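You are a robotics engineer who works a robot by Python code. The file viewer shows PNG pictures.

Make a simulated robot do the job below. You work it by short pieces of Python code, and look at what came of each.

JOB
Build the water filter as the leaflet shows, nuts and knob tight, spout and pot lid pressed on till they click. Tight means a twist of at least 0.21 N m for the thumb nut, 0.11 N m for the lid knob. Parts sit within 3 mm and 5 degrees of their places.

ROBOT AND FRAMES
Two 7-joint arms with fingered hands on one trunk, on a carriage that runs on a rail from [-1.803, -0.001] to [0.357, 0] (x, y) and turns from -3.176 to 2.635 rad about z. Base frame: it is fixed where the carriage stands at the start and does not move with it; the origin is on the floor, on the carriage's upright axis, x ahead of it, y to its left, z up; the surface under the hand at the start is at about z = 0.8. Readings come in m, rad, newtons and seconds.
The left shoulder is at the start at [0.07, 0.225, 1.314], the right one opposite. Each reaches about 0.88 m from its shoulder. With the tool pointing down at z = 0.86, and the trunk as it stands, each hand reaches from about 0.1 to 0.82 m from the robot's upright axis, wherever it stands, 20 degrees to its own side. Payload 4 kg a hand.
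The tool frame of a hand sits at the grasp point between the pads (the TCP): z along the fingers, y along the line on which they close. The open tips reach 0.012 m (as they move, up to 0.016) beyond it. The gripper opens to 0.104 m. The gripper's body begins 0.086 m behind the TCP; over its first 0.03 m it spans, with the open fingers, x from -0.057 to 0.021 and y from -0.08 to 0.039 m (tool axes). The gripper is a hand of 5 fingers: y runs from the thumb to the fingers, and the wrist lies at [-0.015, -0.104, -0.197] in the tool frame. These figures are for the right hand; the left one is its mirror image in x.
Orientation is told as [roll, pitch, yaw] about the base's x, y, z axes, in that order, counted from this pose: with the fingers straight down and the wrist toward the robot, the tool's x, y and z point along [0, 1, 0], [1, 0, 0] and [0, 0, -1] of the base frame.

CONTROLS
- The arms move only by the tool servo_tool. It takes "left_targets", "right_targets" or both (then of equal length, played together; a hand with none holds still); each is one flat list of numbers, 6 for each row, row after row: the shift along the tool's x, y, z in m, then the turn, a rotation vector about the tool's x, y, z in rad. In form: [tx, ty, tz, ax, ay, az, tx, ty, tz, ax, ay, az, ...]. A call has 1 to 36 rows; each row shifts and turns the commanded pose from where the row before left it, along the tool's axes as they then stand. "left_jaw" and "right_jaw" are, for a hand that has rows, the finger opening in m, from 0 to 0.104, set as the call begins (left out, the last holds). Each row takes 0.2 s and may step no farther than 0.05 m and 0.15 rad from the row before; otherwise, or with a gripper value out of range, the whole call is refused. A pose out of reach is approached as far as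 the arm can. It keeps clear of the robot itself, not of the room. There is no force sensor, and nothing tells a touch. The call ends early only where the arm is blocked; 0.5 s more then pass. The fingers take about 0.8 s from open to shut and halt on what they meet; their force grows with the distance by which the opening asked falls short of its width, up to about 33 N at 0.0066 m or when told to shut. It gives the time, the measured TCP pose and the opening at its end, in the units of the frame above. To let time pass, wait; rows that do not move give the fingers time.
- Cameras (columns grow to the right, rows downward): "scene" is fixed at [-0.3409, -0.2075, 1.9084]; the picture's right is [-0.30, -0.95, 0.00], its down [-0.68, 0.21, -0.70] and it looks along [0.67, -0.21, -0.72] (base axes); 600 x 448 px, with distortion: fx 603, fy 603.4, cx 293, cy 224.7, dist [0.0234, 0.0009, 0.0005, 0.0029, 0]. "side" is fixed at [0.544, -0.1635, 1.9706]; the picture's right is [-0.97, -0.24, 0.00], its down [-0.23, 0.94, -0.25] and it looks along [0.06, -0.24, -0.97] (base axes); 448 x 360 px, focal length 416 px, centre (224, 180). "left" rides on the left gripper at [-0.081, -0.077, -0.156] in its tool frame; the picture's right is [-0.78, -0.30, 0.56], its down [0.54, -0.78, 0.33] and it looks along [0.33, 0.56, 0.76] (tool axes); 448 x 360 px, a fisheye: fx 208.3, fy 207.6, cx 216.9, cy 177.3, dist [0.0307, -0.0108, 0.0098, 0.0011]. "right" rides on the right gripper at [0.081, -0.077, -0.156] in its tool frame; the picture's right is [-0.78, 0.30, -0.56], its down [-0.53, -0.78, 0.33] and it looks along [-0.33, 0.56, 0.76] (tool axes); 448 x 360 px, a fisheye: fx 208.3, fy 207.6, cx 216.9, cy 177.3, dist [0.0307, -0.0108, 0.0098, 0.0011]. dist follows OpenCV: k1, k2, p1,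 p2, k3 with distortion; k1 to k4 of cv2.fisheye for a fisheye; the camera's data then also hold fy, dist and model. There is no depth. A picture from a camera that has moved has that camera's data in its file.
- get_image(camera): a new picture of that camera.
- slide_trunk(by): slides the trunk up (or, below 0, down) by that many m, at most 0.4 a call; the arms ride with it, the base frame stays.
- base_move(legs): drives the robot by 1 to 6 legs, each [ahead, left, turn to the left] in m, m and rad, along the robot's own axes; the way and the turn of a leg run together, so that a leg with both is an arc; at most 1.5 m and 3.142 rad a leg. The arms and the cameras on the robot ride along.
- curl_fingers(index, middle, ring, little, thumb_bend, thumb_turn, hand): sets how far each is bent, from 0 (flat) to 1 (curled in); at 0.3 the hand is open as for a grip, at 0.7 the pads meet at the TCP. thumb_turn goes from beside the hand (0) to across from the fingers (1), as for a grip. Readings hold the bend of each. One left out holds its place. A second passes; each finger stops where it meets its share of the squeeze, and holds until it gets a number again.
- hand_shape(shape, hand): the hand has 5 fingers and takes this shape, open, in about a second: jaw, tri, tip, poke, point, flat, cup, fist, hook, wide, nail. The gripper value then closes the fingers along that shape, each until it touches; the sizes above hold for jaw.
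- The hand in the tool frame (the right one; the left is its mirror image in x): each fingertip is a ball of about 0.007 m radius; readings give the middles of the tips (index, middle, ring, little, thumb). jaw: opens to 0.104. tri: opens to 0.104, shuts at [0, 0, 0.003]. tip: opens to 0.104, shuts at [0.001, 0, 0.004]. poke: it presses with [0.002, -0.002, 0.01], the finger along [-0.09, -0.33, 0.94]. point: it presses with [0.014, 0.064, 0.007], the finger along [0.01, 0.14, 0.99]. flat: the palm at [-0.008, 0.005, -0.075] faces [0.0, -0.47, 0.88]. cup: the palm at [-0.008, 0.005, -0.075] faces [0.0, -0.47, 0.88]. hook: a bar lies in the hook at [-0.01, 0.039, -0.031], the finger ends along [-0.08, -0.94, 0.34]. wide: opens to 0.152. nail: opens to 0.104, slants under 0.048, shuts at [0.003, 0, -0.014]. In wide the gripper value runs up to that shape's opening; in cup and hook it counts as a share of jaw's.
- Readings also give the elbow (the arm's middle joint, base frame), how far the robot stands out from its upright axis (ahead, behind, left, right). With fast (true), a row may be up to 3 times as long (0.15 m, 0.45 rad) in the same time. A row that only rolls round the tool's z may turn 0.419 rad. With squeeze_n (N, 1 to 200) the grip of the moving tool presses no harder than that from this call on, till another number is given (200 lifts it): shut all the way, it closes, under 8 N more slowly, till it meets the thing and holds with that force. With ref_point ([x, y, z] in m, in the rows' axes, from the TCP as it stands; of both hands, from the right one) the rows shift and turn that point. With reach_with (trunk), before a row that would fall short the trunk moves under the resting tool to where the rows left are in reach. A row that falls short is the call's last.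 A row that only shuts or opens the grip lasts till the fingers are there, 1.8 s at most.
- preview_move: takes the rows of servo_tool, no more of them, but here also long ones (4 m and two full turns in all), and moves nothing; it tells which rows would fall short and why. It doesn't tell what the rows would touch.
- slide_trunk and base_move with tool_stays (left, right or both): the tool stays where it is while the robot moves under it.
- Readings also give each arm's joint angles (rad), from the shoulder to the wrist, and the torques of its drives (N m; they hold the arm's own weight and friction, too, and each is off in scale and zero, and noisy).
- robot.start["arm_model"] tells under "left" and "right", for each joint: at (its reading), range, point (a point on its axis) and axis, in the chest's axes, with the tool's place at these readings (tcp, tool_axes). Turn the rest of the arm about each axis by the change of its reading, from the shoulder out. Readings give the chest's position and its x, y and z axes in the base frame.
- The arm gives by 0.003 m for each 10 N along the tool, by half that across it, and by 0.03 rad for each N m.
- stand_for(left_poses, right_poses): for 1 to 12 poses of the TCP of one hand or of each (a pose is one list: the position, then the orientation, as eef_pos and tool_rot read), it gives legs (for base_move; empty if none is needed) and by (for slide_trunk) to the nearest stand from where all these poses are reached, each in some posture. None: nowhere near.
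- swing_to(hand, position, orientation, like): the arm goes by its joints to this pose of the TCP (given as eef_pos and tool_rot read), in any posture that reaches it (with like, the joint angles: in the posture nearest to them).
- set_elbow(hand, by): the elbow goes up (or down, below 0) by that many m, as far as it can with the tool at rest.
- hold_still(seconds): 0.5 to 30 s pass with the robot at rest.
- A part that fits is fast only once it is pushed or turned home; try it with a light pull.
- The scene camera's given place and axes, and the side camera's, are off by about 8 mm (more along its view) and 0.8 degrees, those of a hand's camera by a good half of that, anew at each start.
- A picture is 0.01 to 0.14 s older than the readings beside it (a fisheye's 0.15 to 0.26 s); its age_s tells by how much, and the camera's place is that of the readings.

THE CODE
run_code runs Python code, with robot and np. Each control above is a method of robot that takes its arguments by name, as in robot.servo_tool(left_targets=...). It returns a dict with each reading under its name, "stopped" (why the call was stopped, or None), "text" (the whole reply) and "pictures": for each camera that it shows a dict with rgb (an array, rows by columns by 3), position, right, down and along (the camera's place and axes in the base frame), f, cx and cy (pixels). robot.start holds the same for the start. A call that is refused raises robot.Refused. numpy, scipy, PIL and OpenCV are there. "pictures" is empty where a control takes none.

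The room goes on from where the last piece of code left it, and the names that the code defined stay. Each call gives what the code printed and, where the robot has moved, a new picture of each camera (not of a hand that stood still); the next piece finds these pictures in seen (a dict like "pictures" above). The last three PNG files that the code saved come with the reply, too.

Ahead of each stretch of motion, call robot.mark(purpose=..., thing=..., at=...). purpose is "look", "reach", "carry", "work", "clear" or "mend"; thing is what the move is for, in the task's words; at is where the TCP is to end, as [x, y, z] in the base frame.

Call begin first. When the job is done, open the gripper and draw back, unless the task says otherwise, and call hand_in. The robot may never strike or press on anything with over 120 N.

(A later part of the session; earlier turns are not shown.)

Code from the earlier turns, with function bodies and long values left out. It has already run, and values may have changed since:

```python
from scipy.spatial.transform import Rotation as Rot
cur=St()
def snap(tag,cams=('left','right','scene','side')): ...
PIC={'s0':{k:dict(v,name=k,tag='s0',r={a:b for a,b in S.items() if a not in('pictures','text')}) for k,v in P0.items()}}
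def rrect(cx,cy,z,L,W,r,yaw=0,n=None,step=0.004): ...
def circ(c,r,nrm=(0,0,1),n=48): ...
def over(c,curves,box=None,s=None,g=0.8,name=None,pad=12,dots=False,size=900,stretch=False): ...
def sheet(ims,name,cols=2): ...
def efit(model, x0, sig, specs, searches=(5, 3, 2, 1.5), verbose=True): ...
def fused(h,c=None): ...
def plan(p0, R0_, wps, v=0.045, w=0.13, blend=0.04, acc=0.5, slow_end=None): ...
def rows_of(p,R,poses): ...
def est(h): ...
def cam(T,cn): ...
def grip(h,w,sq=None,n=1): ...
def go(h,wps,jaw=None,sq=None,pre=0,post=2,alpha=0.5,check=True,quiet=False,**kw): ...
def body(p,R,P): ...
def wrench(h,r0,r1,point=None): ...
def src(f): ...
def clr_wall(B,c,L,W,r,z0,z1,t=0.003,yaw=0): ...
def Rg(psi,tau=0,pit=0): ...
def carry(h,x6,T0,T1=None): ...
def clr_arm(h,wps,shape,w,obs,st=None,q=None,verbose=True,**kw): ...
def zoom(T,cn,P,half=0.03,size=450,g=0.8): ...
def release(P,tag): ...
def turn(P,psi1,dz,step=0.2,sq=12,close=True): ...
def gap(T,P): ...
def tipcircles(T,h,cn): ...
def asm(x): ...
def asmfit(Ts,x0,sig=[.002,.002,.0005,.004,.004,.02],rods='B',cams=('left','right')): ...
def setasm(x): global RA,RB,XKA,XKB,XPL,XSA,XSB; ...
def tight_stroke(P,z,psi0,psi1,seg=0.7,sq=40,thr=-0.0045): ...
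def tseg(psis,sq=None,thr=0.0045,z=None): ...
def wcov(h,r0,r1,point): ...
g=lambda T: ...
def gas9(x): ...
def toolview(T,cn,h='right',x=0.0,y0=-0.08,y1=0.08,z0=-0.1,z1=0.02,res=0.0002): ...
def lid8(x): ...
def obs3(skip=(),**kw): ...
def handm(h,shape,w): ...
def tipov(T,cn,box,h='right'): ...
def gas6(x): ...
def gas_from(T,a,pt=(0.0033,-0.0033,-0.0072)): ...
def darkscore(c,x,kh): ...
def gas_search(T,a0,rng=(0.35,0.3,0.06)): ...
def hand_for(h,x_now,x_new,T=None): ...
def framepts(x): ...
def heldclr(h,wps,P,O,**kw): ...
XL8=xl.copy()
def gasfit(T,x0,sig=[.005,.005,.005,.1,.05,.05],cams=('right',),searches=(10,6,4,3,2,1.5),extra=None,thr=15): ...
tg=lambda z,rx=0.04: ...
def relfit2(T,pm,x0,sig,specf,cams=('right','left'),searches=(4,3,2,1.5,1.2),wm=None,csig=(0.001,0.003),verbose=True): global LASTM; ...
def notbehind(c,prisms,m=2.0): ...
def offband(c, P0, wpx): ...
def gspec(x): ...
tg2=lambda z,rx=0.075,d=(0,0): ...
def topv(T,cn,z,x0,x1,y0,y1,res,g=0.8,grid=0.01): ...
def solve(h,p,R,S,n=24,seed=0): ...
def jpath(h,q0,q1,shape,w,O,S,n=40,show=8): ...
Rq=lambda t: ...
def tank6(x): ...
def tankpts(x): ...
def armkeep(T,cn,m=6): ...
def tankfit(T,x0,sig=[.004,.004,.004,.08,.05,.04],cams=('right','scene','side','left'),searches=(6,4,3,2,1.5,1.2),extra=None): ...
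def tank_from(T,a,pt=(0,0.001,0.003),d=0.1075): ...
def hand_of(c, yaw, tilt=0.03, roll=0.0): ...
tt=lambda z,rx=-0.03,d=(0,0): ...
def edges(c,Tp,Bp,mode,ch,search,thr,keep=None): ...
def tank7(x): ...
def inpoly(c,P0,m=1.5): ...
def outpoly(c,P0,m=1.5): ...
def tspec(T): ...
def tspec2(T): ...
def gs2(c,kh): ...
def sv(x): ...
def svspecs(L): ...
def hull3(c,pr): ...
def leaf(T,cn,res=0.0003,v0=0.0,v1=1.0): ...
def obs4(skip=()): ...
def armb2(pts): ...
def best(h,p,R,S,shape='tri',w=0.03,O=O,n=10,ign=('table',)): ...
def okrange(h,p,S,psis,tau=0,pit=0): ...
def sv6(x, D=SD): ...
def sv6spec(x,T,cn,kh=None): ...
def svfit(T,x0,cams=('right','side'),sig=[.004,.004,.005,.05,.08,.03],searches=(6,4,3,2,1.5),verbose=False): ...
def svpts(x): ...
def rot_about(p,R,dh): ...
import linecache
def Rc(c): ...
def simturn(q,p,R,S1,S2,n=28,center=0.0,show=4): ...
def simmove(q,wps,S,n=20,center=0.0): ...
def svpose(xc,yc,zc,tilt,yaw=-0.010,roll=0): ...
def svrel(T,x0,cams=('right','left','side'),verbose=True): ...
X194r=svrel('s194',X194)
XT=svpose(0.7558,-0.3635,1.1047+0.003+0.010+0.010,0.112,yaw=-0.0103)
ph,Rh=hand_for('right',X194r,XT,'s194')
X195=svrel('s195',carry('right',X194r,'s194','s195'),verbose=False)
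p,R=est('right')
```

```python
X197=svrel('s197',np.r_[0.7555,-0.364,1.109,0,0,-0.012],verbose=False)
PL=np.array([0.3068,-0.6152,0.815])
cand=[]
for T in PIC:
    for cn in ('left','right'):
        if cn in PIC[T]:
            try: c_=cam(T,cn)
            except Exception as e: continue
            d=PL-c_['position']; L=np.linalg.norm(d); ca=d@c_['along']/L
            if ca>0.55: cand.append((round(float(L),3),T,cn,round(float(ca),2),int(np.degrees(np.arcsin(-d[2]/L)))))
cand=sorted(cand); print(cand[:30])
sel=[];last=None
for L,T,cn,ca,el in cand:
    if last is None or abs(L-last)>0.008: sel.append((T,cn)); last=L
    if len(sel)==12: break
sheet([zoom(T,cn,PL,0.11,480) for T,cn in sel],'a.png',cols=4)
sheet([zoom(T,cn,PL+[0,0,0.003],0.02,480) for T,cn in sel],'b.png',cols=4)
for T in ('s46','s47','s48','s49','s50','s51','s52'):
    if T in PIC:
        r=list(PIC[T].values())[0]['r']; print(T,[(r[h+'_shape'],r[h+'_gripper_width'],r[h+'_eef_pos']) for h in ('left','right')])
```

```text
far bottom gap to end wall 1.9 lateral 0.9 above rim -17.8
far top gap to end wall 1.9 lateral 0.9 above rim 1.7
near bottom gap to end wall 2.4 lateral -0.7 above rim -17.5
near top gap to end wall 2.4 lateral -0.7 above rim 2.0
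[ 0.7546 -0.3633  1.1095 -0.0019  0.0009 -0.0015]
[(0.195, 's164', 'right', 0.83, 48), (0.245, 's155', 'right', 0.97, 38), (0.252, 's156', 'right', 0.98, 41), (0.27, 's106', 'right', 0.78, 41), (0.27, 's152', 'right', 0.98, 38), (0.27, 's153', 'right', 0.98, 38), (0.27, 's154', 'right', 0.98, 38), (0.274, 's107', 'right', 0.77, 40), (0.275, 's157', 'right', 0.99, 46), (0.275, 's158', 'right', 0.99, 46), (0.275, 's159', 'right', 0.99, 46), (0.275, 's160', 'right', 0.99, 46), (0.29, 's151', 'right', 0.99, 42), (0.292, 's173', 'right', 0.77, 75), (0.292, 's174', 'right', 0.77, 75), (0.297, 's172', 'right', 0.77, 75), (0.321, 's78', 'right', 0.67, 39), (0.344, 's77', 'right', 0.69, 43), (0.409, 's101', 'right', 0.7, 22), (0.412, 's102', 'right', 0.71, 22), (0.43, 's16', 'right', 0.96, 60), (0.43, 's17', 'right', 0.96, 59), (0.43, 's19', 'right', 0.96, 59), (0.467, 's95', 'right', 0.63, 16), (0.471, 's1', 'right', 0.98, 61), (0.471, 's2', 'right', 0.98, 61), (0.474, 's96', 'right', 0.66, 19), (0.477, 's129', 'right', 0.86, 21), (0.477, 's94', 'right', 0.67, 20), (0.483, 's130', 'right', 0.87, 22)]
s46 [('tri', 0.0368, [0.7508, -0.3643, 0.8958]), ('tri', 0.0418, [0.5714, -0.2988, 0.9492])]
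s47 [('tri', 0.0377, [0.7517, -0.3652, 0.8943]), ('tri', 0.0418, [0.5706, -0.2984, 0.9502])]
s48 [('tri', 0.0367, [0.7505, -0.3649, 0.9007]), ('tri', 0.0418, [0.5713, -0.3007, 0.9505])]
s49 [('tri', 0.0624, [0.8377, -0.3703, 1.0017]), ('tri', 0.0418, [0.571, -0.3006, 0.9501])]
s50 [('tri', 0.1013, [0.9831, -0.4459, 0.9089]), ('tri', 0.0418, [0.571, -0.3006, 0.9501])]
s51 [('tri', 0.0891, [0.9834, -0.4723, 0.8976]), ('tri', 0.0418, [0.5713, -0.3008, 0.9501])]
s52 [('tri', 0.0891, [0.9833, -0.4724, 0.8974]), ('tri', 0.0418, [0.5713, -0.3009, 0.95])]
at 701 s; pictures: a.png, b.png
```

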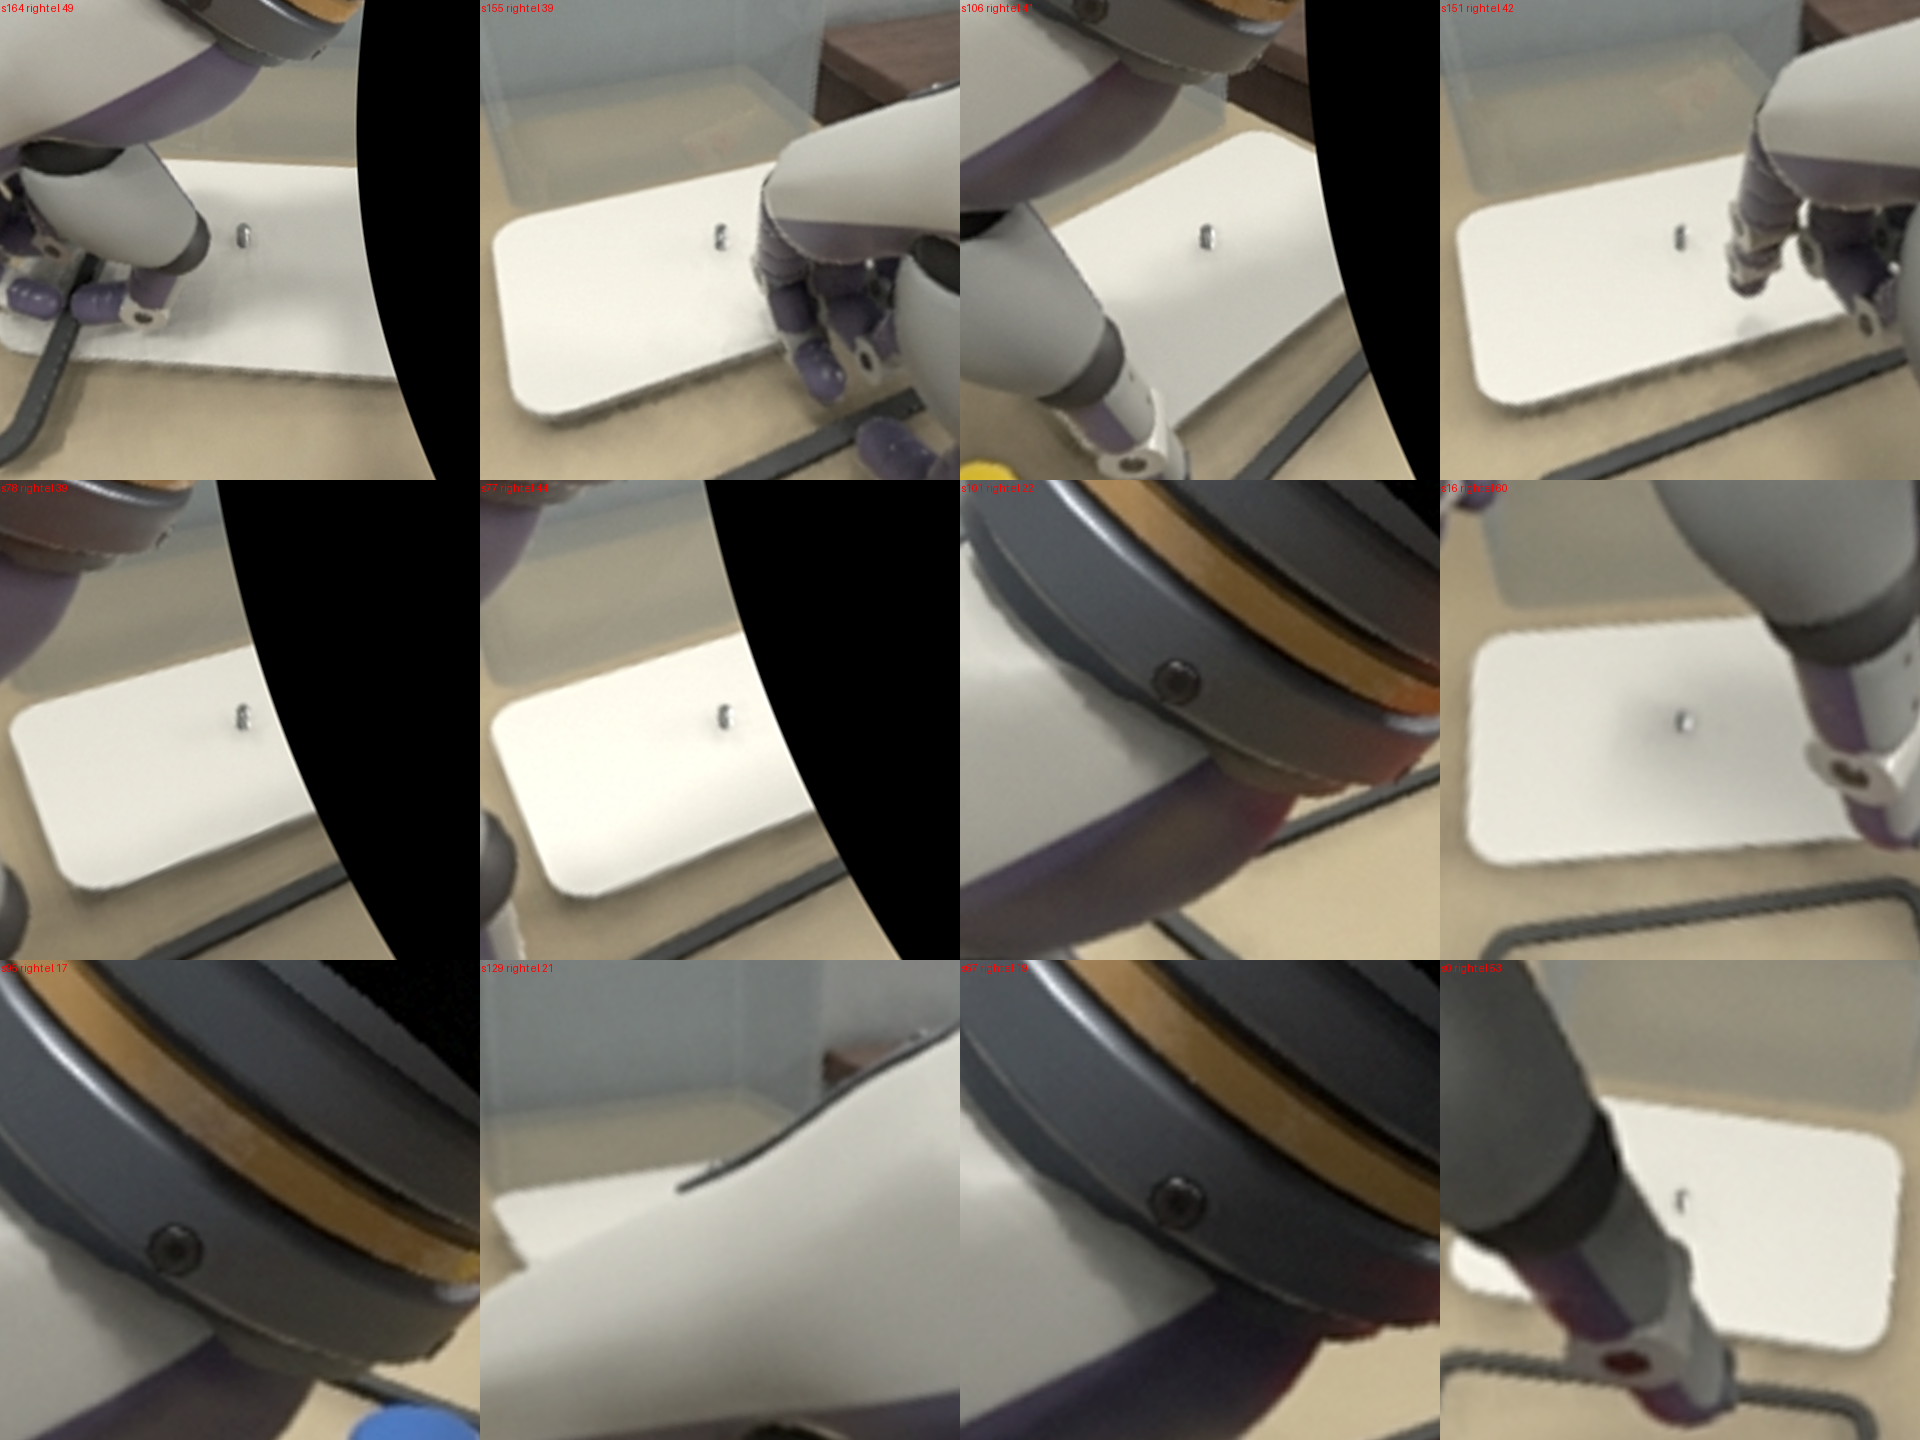

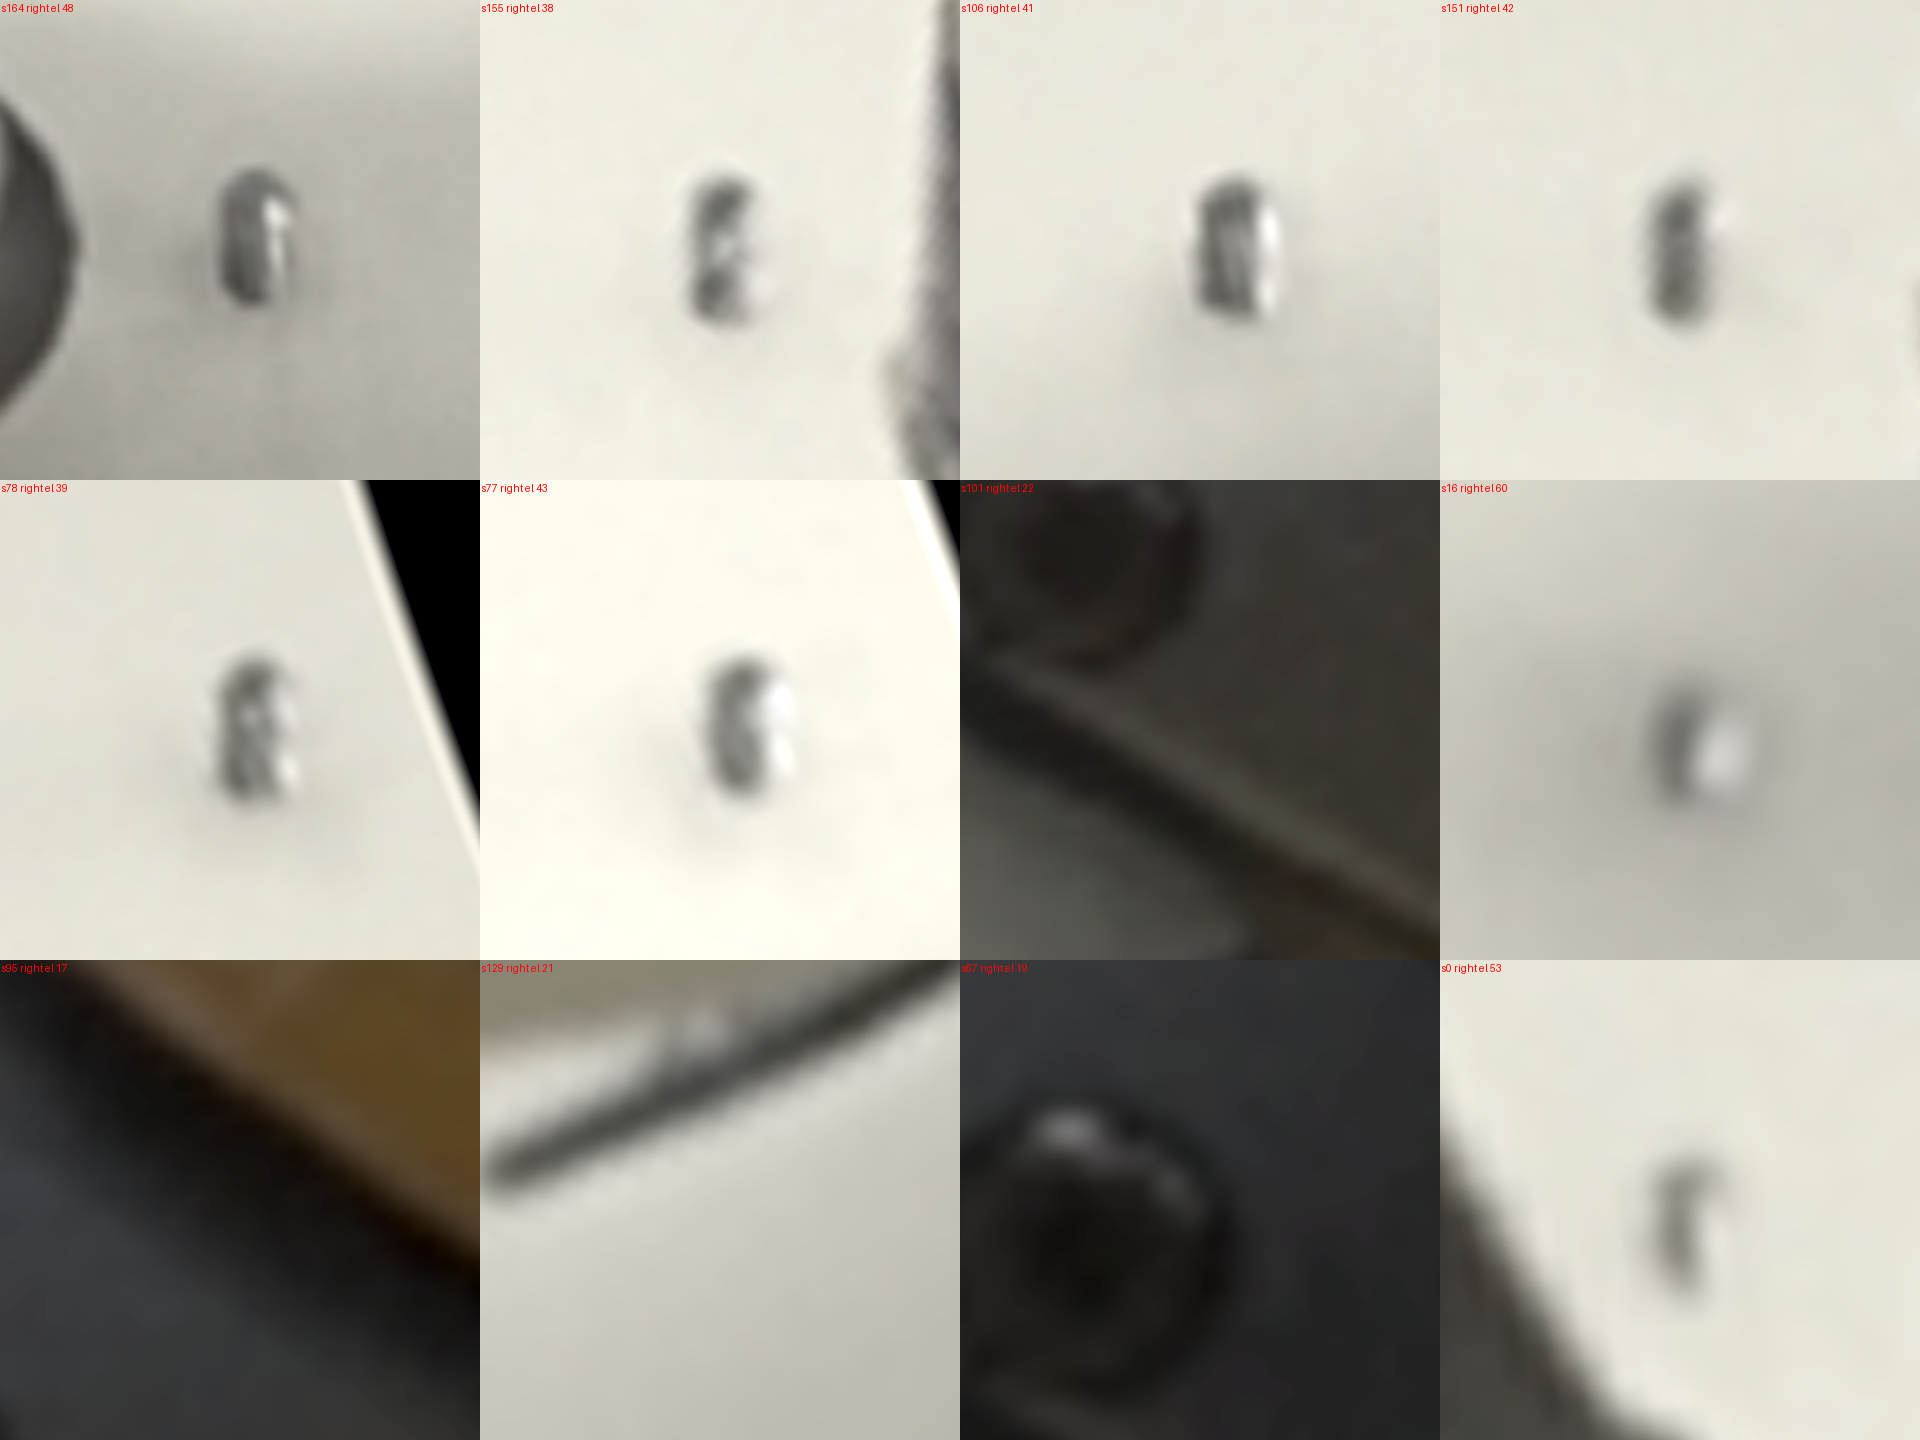

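```python
for T in ('s50','s51','s52','s53','s54','s55','s56','s57','s58'):
    if T in PIC:
        r=list(PIC[T].values())[0]['r']; print(T,r['time_s'],r['left_gripper_width'],r['left_eef_pos'],[r['left_fingertips'][i] for i in (0,1,4)])
ims=[]
for T in ('s51','s52','s53','s54','s55','s56'):
    if 'left' in PIC.get(T,{}):
        ims.append(zoom(T,'left',fused('left',PIC[T]['left'])[0],0.075,600))
sheet(ims,'a.png',cols=3)
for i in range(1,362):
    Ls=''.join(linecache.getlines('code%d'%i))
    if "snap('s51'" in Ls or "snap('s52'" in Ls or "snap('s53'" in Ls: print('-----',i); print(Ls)
```

```text
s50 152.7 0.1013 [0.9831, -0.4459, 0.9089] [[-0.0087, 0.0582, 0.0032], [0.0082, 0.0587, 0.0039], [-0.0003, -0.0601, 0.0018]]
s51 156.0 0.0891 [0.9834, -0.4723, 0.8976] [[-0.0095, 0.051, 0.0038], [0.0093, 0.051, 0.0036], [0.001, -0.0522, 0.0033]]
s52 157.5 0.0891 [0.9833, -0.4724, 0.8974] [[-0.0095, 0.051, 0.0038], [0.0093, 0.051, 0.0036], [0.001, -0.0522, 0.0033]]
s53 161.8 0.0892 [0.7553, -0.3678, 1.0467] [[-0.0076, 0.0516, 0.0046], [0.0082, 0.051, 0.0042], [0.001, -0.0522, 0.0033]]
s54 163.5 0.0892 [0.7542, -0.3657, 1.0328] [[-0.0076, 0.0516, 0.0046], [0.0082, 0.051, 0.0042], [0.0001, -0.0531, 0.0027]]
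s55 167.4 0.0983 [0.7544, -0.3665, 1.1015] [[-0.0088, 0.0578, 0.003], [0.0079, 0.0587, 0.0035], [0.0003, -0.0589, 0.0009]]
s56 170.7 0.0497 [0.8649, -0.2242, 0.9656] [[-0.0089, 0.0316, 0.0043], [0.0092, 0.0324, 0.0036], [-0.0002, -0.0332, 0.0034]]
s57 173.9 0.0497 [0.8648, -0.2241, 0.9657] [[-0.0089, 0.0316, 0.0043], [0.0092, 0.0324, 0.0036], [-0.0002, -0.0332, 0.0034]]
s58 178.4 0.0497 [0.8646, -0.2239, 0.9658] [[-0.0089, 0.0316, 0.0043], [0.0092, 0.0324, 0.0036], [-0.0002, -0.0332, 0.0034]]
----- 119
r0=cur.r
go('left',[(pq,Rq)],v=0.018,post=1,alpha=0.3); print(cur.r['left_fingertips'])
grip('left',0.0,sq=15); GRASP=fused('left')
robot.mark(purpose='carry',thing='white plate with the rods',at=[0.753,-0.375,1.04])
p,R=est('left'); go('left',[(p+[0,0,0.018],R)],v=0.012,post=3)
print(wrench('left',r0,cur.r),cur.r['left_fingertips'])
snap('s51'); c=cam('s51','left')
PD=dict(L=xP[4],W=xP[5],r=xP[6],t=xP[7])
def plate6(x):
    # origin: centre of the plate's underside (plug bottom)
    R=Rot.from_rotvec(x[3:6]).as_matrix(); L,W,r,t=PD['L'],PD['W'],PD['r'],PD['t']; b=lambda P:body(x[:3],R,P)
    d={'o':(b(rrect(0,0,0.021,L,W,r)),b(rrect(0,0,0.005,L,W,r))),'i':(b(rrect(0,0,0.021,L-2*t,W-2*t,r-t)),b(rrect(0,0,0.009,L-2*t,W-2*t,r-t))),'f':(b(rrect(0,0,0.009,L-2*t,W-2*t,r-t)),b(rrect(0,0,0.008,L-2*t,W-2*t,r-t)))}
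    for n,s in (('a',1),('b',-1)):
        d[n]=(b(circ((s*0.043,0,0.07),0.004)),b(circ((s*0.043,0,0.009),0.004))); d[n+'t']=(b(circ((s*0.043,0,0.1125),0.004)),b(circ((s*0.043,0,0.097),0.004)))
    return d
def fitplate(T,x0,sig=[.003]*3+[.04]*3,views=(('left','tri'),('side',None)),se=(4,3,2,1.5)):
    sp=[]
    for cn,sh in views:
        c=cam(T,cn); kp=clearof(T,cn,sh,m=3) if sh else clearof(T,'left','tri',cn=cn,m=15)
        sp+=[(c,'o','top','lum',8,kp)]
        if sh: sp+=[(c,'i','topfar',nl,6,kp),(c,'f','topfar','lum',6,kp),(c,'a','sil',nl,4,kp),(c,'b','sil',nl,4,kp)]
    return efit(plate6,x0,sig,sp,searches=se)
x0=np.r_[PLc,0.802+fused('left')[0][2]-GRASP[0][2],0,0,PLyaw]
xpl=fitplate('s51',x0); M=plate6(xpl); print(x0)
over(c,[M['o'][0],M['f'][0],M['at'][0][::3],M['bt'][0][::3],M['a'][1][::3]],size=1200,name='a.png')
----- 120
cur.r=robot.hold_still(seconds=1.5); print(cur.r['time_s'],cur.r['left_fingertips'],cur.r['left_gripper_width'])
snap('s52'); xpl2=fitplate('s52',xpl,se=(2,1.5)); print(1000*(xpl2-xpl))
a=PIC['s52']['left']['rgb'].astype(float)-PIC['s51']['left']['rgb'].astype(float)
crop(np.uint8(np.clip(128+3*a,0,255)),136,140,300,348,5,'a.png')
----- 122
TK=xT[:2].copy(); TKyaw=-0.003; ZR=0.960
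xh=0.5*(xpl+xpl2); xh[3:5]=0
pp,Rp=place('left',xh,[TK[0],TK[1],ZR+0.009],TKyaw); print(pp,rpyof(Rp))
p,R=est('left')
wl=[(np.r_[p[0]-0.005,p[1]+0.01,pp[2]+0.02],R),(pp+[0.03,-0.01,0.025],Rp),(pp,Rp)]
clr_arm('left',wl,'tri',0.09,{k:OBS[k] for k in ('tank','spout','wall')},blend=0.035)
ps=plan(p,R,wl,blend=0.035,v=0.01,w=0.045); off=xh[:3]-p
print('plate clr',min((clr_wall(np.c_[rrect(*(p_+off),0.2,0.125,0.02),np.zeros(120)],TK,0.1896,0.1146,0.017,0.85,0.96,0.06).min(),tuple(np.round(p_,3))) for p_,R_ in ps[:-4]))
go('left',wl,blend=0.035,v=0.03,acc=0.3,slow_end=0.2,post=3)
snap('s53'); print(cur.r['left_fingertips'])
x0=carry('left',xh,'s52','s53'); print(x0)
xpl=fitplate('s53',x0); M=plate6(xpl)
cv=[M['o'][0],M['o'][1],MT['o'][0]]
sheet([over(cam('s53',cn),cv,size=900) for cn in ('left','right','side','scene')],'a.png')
at 701 s; pictures: a.png
```

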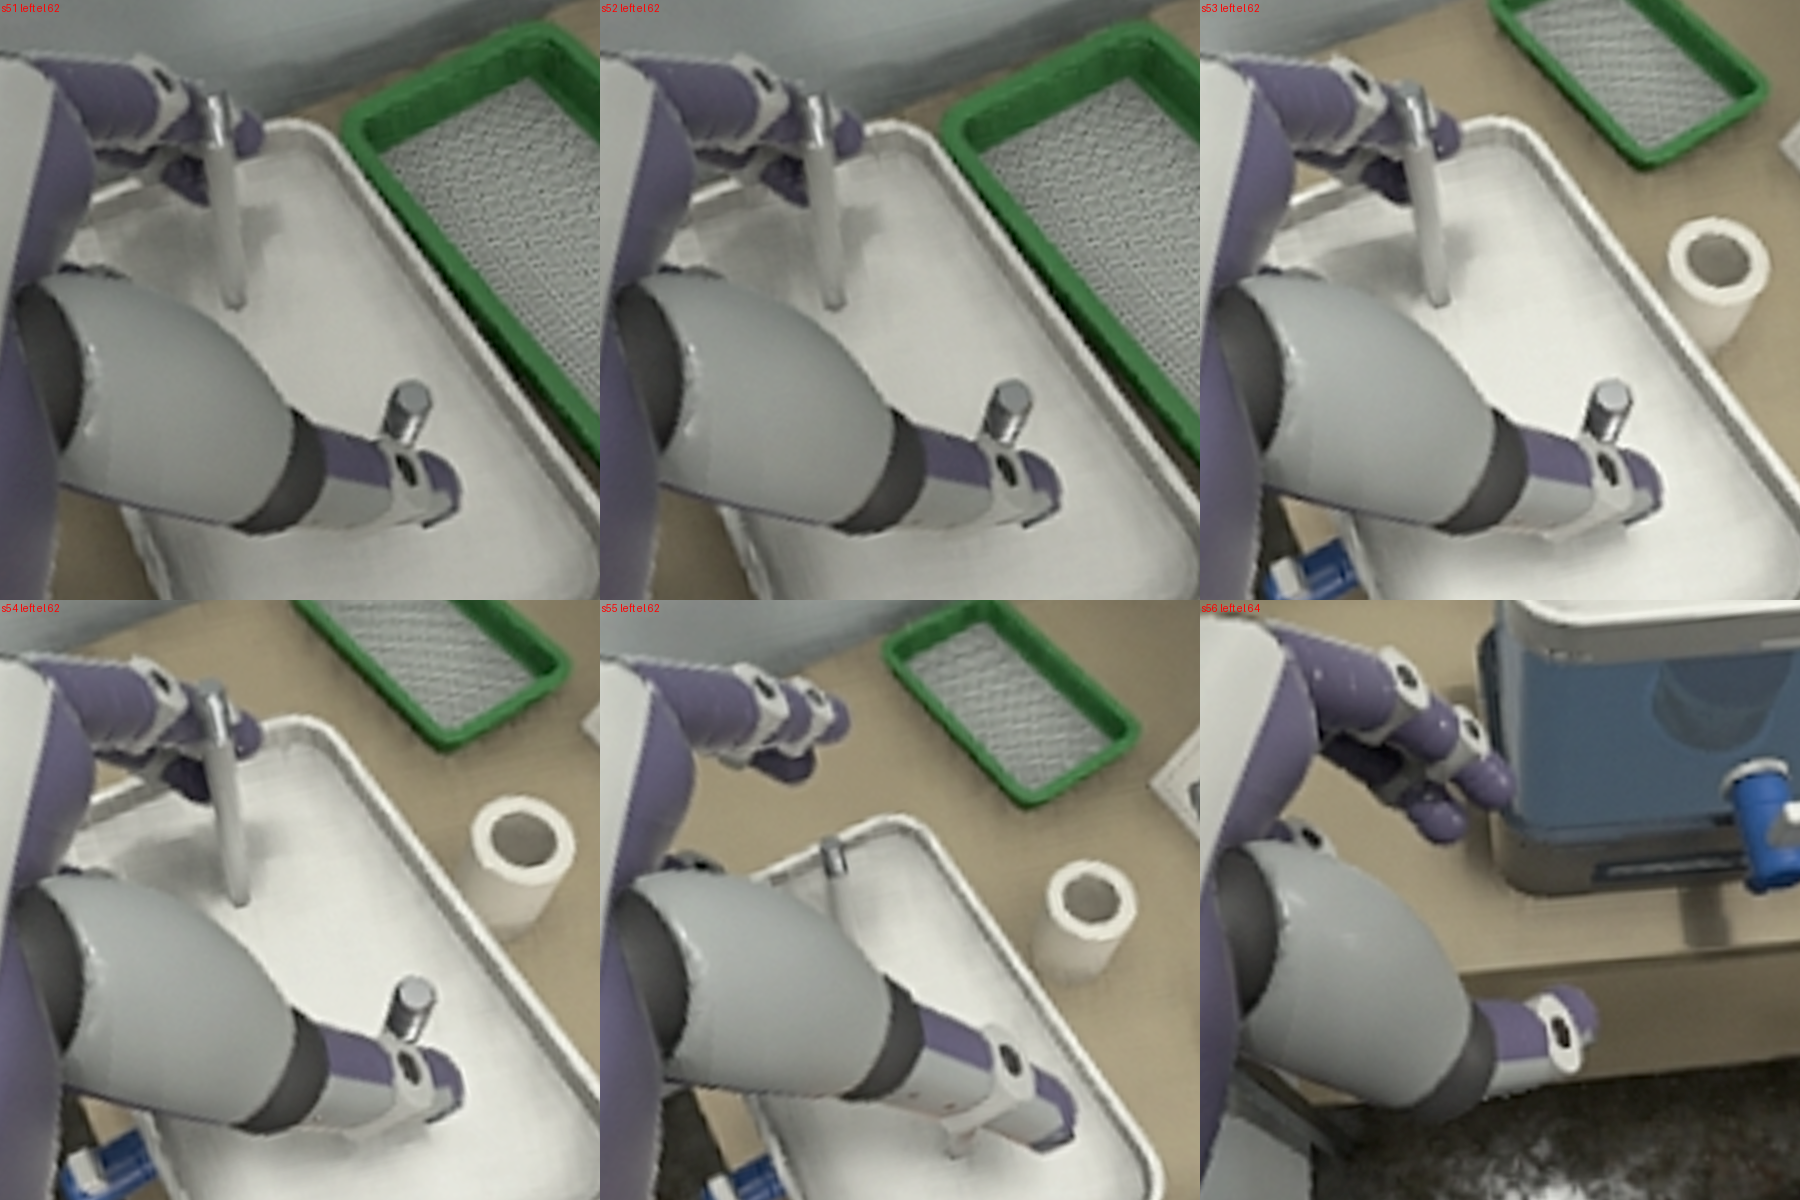

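```python
print(XL8); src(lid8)
XSV=X197.copy(); XSV[3:5]=0
def obs5(skip=()):
    O=obs4(('sieve',)+tuple(skip))
    O['top']=lambda B:clr_wall(B,XSV[:2],0.1936,0.1188,0.019,1.10,1.1095,0.0085)
    return O
O=obs5(('lid',))
p,R=est('right')
PLg=np.array([0.3068,-0.6152+0.0277,0.8187]); RLg=Rg(np.pi/2+0.003,0,0.15)
Wa=[(p+[-0.012,0,0.03],R)]
Wb=[(np.array([0.56,-0.43,1.13]),Rg(0.4,0,-0.2)),(PLg+[0.02,0,0.09],Rg(1.45,0,0.12)),(PLg+[0,0,0.028],RLg)]
q=clr_arm('right',Wa+Wb+[(PLg,RLg)],'tri',0.072,O,blend=0.03)
print(robot.preview_move(right_targets=rows_of(p,R,plan(p,R,Wa+Wb+[(PLg,RLg)],blend=0.03)))['text'][:400])
# later: carry and place
PLp=np.array([0.7546,-0.3633+0.0277,1.119])
clr_arm('right',[(PLg+[0.05,0,0.15],RLg),(np.array([0.56,-0.45,1.17]),RLg),(PLp+[0,0,0.04],RLg),(PLp,RLg)],'tri',0.06,O,q=q)
```

```text
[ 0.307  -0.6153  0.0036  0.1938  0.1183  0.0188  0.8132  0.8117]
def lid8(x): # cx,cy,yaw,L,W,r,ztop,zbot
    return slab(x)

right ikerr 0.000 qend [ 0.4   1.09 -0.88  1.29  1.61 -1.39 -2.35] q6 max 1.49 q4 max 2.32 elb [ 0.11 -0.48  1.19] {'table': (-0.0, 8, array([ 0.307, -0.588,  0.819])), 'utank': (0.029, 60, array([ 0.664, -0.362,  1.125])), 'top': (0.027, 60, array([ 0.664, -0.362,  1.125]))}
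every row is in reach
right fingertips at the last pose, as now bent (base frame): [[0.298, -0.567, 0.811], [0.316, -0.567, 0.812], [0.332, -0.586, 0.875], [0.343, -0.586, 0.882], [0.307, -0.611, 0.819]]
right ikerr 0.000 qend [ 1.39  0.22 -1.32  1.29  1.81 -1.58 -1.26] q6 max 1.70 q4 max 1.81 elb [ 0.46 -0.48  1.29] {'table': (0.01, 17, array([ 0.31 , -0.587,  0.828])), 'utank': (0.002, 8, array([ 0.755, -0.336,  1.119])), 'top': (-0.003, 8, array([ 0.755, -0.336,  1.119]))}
at 701 s; pictures: scene, side
```

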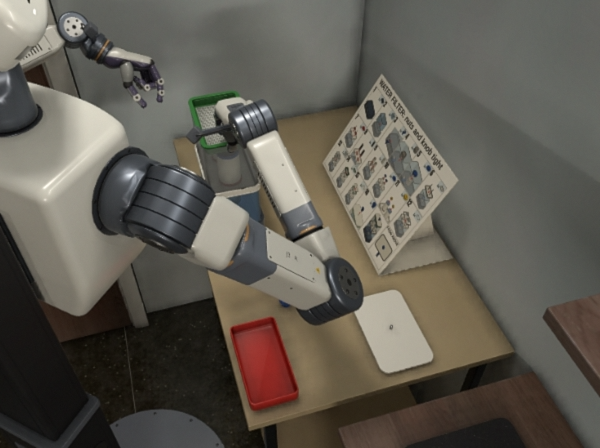

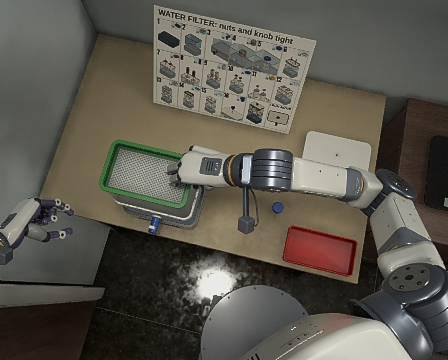

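```python
robot.mark(purpose='clear',thing='sieve',at=[float(a) for a in Wa[0][0]])
go('right',Wa,post=0,alpha=0,v=0.022)
robot.mark(purpose='reach',thing='lid',at=[float(a) for a in PLg])
go('right',Wb,jaw=0.072,post=3,alpha=0.5,slow_end=0.3)
snap('s198'); print(cur.r['right_fingertips'])
sheet([zoom('s198','right',[0.307,-0.60,0.815],0.11,900),zoom('s198','left',[0.7545,-0.3635,1.10],0.12,900)],'a.png')
```

```text
right 3 rows; at [ 0.6571 -0.362   1.1457] err mm [ 1.2  0.1 -0.5] rot [-1. -2.  2.] w 0.0307 q [0.52, 0.579, -0.529, 2.328, 0.773, -1.304, 0.241] elb [0.2501, -0.4515, 1.0995] tq [10.72, 2.09, 5.58, 4.0, -0.14, 0.94, 0.23]
right 18 rows; at [ 0.3072 -0.5895  0.8456] err mm [ 0.4 -2.  -1.1] rot [ 3.  0. -1.] w 0.0718 q [0.208, 1.018, -0.483, 1.358, 1.443, -1.59, -2.318] elb [0.0998, -0.4561, 1.1617] tq [7.1, 12.27, 6.5, 3.39, 0.44, -0.4, 0.24]
[[0.0088, 0.0423, 0.0044], [-0.009, 0.0441, 0.0037], [-0.0257, -0.0078, -0.0547], [-0.0357, -0.0081, -0.0626], [-0.0005, -0.043, 0.0026]]
at 706 s; pictures: scene, right, side, a.png
```

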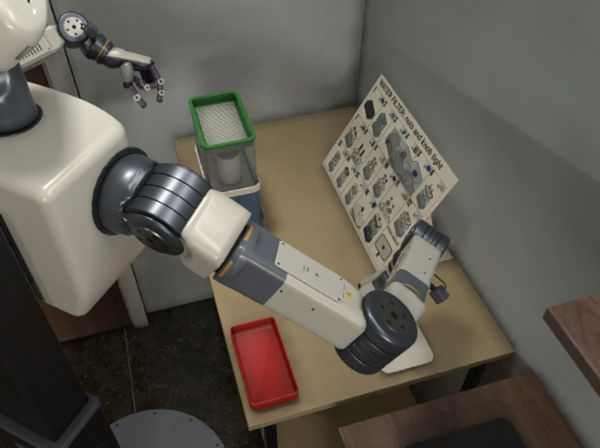

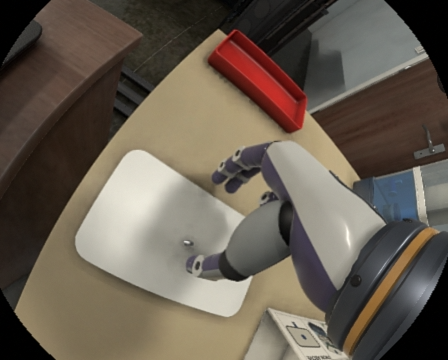

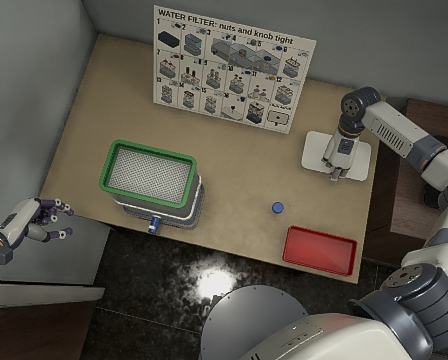

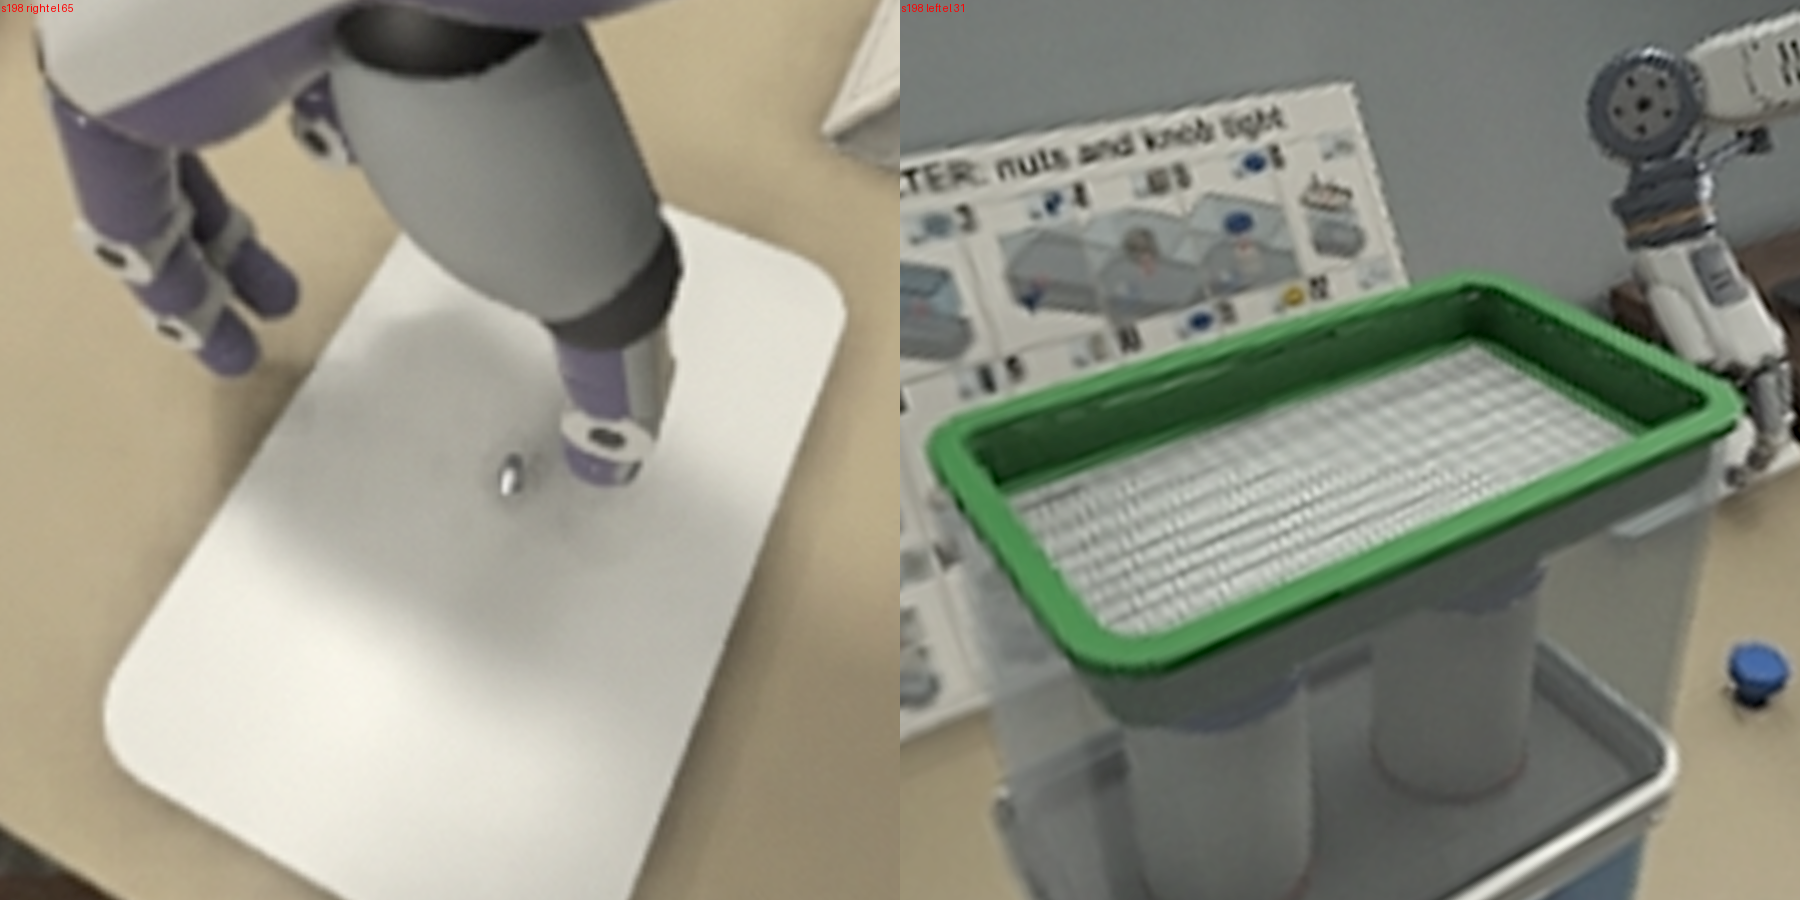

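```python
LD=dict(L=0.1938,W=0.1183,r=0.0188,t=0.003,pi=0.010,H=0.0117)
def lid6(x):
    R=Rot.from_rotvec(x[3:6]).as_matrix(); o=np.array(x[:3]); L,W_,r=LD['L'],LD['W'],LD['r']
    t,pi_,H=(x[6:9] if len(x)>6 else (LD['t'],LD['pi'],LD['H']))
    f=lambda z,k:body(o,R,rrect(0,0,z,L-2*k,W_-2*k,max(r-k,0.002)))
    return {'lo':(f(0,0),f(-t,0)),'lp':(f(-t,pi_),f(-H,pi_)),'ls':(body(o,R,circ((0,0,0.010),0.003)),body(o,R,circ((0,0,0),0.003)))}
def lidspec(x,T,cn,mode='sil'):
    c=cam(T,cn); kh=armkeep(T,cn,4); return [(c,'lo',mode,'lum',8,kh)]
XL=np.r_[0.307,-0.6153,0.8132,0,0,0.0036]
for mode in ('sil','top'):
    xa=efit(lid6,XL,[.003,.003,.003,.0,.0,.02],lidspec(XL,'s198','right',mode),searches=(4,3,2,1.5))
XL198=xa
M=lid6(xa); c_=cam('s198','right')
sheet([over(c_,[M['lo'][0],M['lo'][1]],size=900),over(c_,[M['ls'][0][::4],M['ls'][1][::4]],size=900,pad=8)],'a.png')
tipov('s198','right',(170,150,260,290)).save('b.png')
```

```text
x [ 0.307  -0.6167  0.8132  0.      0.      0.0031] 
sd [0.0001 0.0001 0.0003 0.     0.     0.0018] 
 [('s198', 'right', 'lo', 95, 0.06)]
x [ 0.307  -0.6167  0.8132  0.      0.      0.0031] 
sd [0.0001 0.0001 0.0003 0.     0.     0.0018] 
 [('s198', 'right', 'lo', 95, 0.06)]
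at 706 s; pictures: a.png, b.png
```

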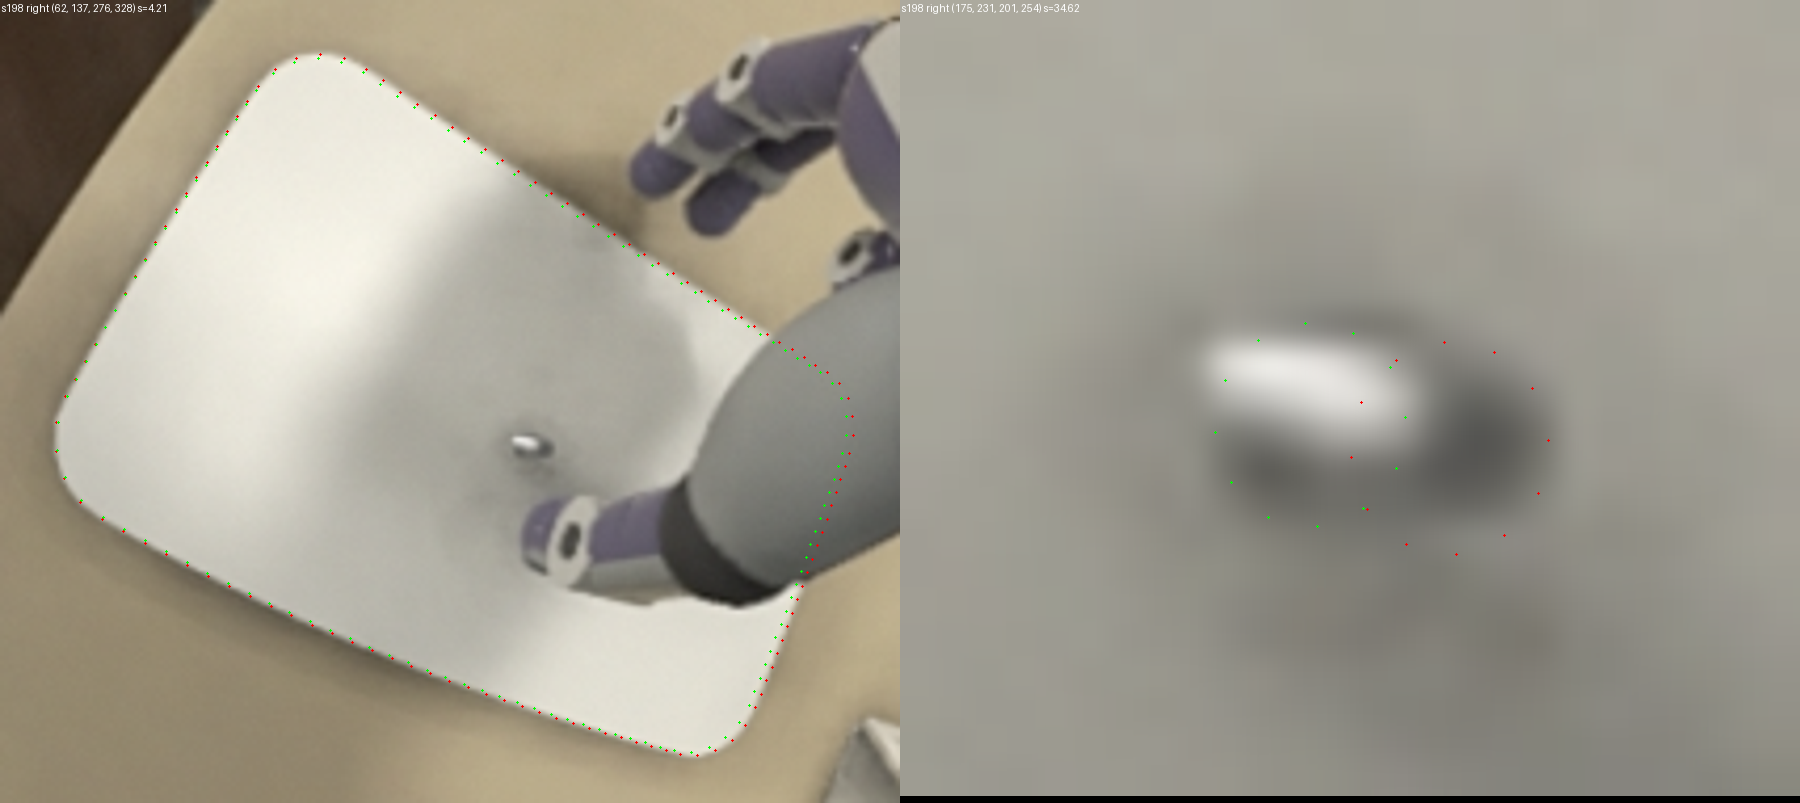

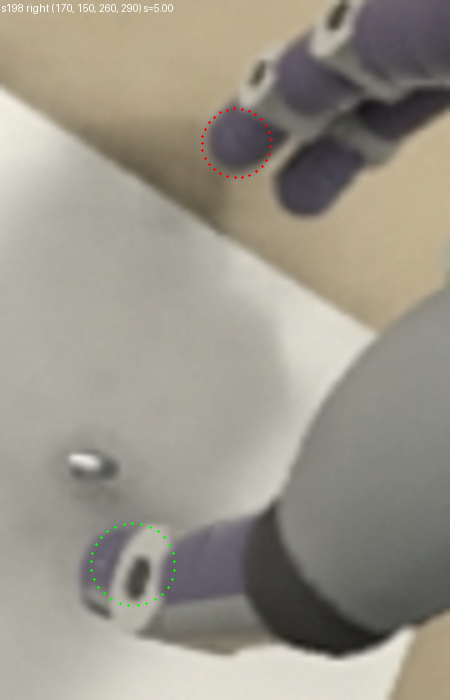

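```python
PLg=np.array([0.3070,-0.5880,0.8184]); RLg=Rg(np.pi/2+0.003,0,0.14)
go('right',[(PLg,RLg)],post=3,alpha=0.3,v=0.014,slow_end=0.3)
snap('s199',('right','side')); r199=cur.r
xa=efit(lid6,XL198,[.003,.003,.003,.0,.0,.02],lidspec(XL198,'s199','right'),searches=(4,3,2,1.5)); XL199=xa
p,R=fused('right',PIC['s199']['right']); print('stud in tool',np.round((xa[:3]+[0,0,0.008]-p)@R,4),cur.r['right_fingertips']); print(np.round(p+np.array(cur.r['right_fingertips'])@R.T,4)[[0,1,4]])
zoom('s199','right',[0.307,-0.59,0.815],0.06,1000).save('a.png')
```

```text
right 7 rows; at [ 0.3073 -0.5872  0.8181] err mm [ 0.3  0.8 -0.3] rot [-8. -0. -2.] w 0.0718 q [0.222, 0.965, -0.51, 1.283, 1.407, -1.559, -2.356] elb [0.1076, -0.454, 1.1501] tq [7.04, 11.88, 6.24, 3.47, 0.47, -0.41, 0.18]
x [ 0.3052 -0.616   0.8129  0.      0.      0.002 ] 
sd [0.0001 0.0001 0.0002 0.     0.     0.0017] 
 [('s199', 'right', 'lo', 87, 0.05)]
stud in tool [ 0.0021 -0.0289  0.0015] [[0.0088, 0.0423, 0.0044], [-0.009, 0.0441, 0.0037], [-0.0257, -0.0078, -0.0547], [-0.0357, -0.0081, -0.0626], [-0.0005, -0.043, 0.0026]]
[[ 0.2985 -0.546   0.8075]
 [ 0.3163 -0.5442  0.808 ]
 [ 0.3078 -0.6301  0.8219]]
at 708 s; pictures: scene, right, side, a.png
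```

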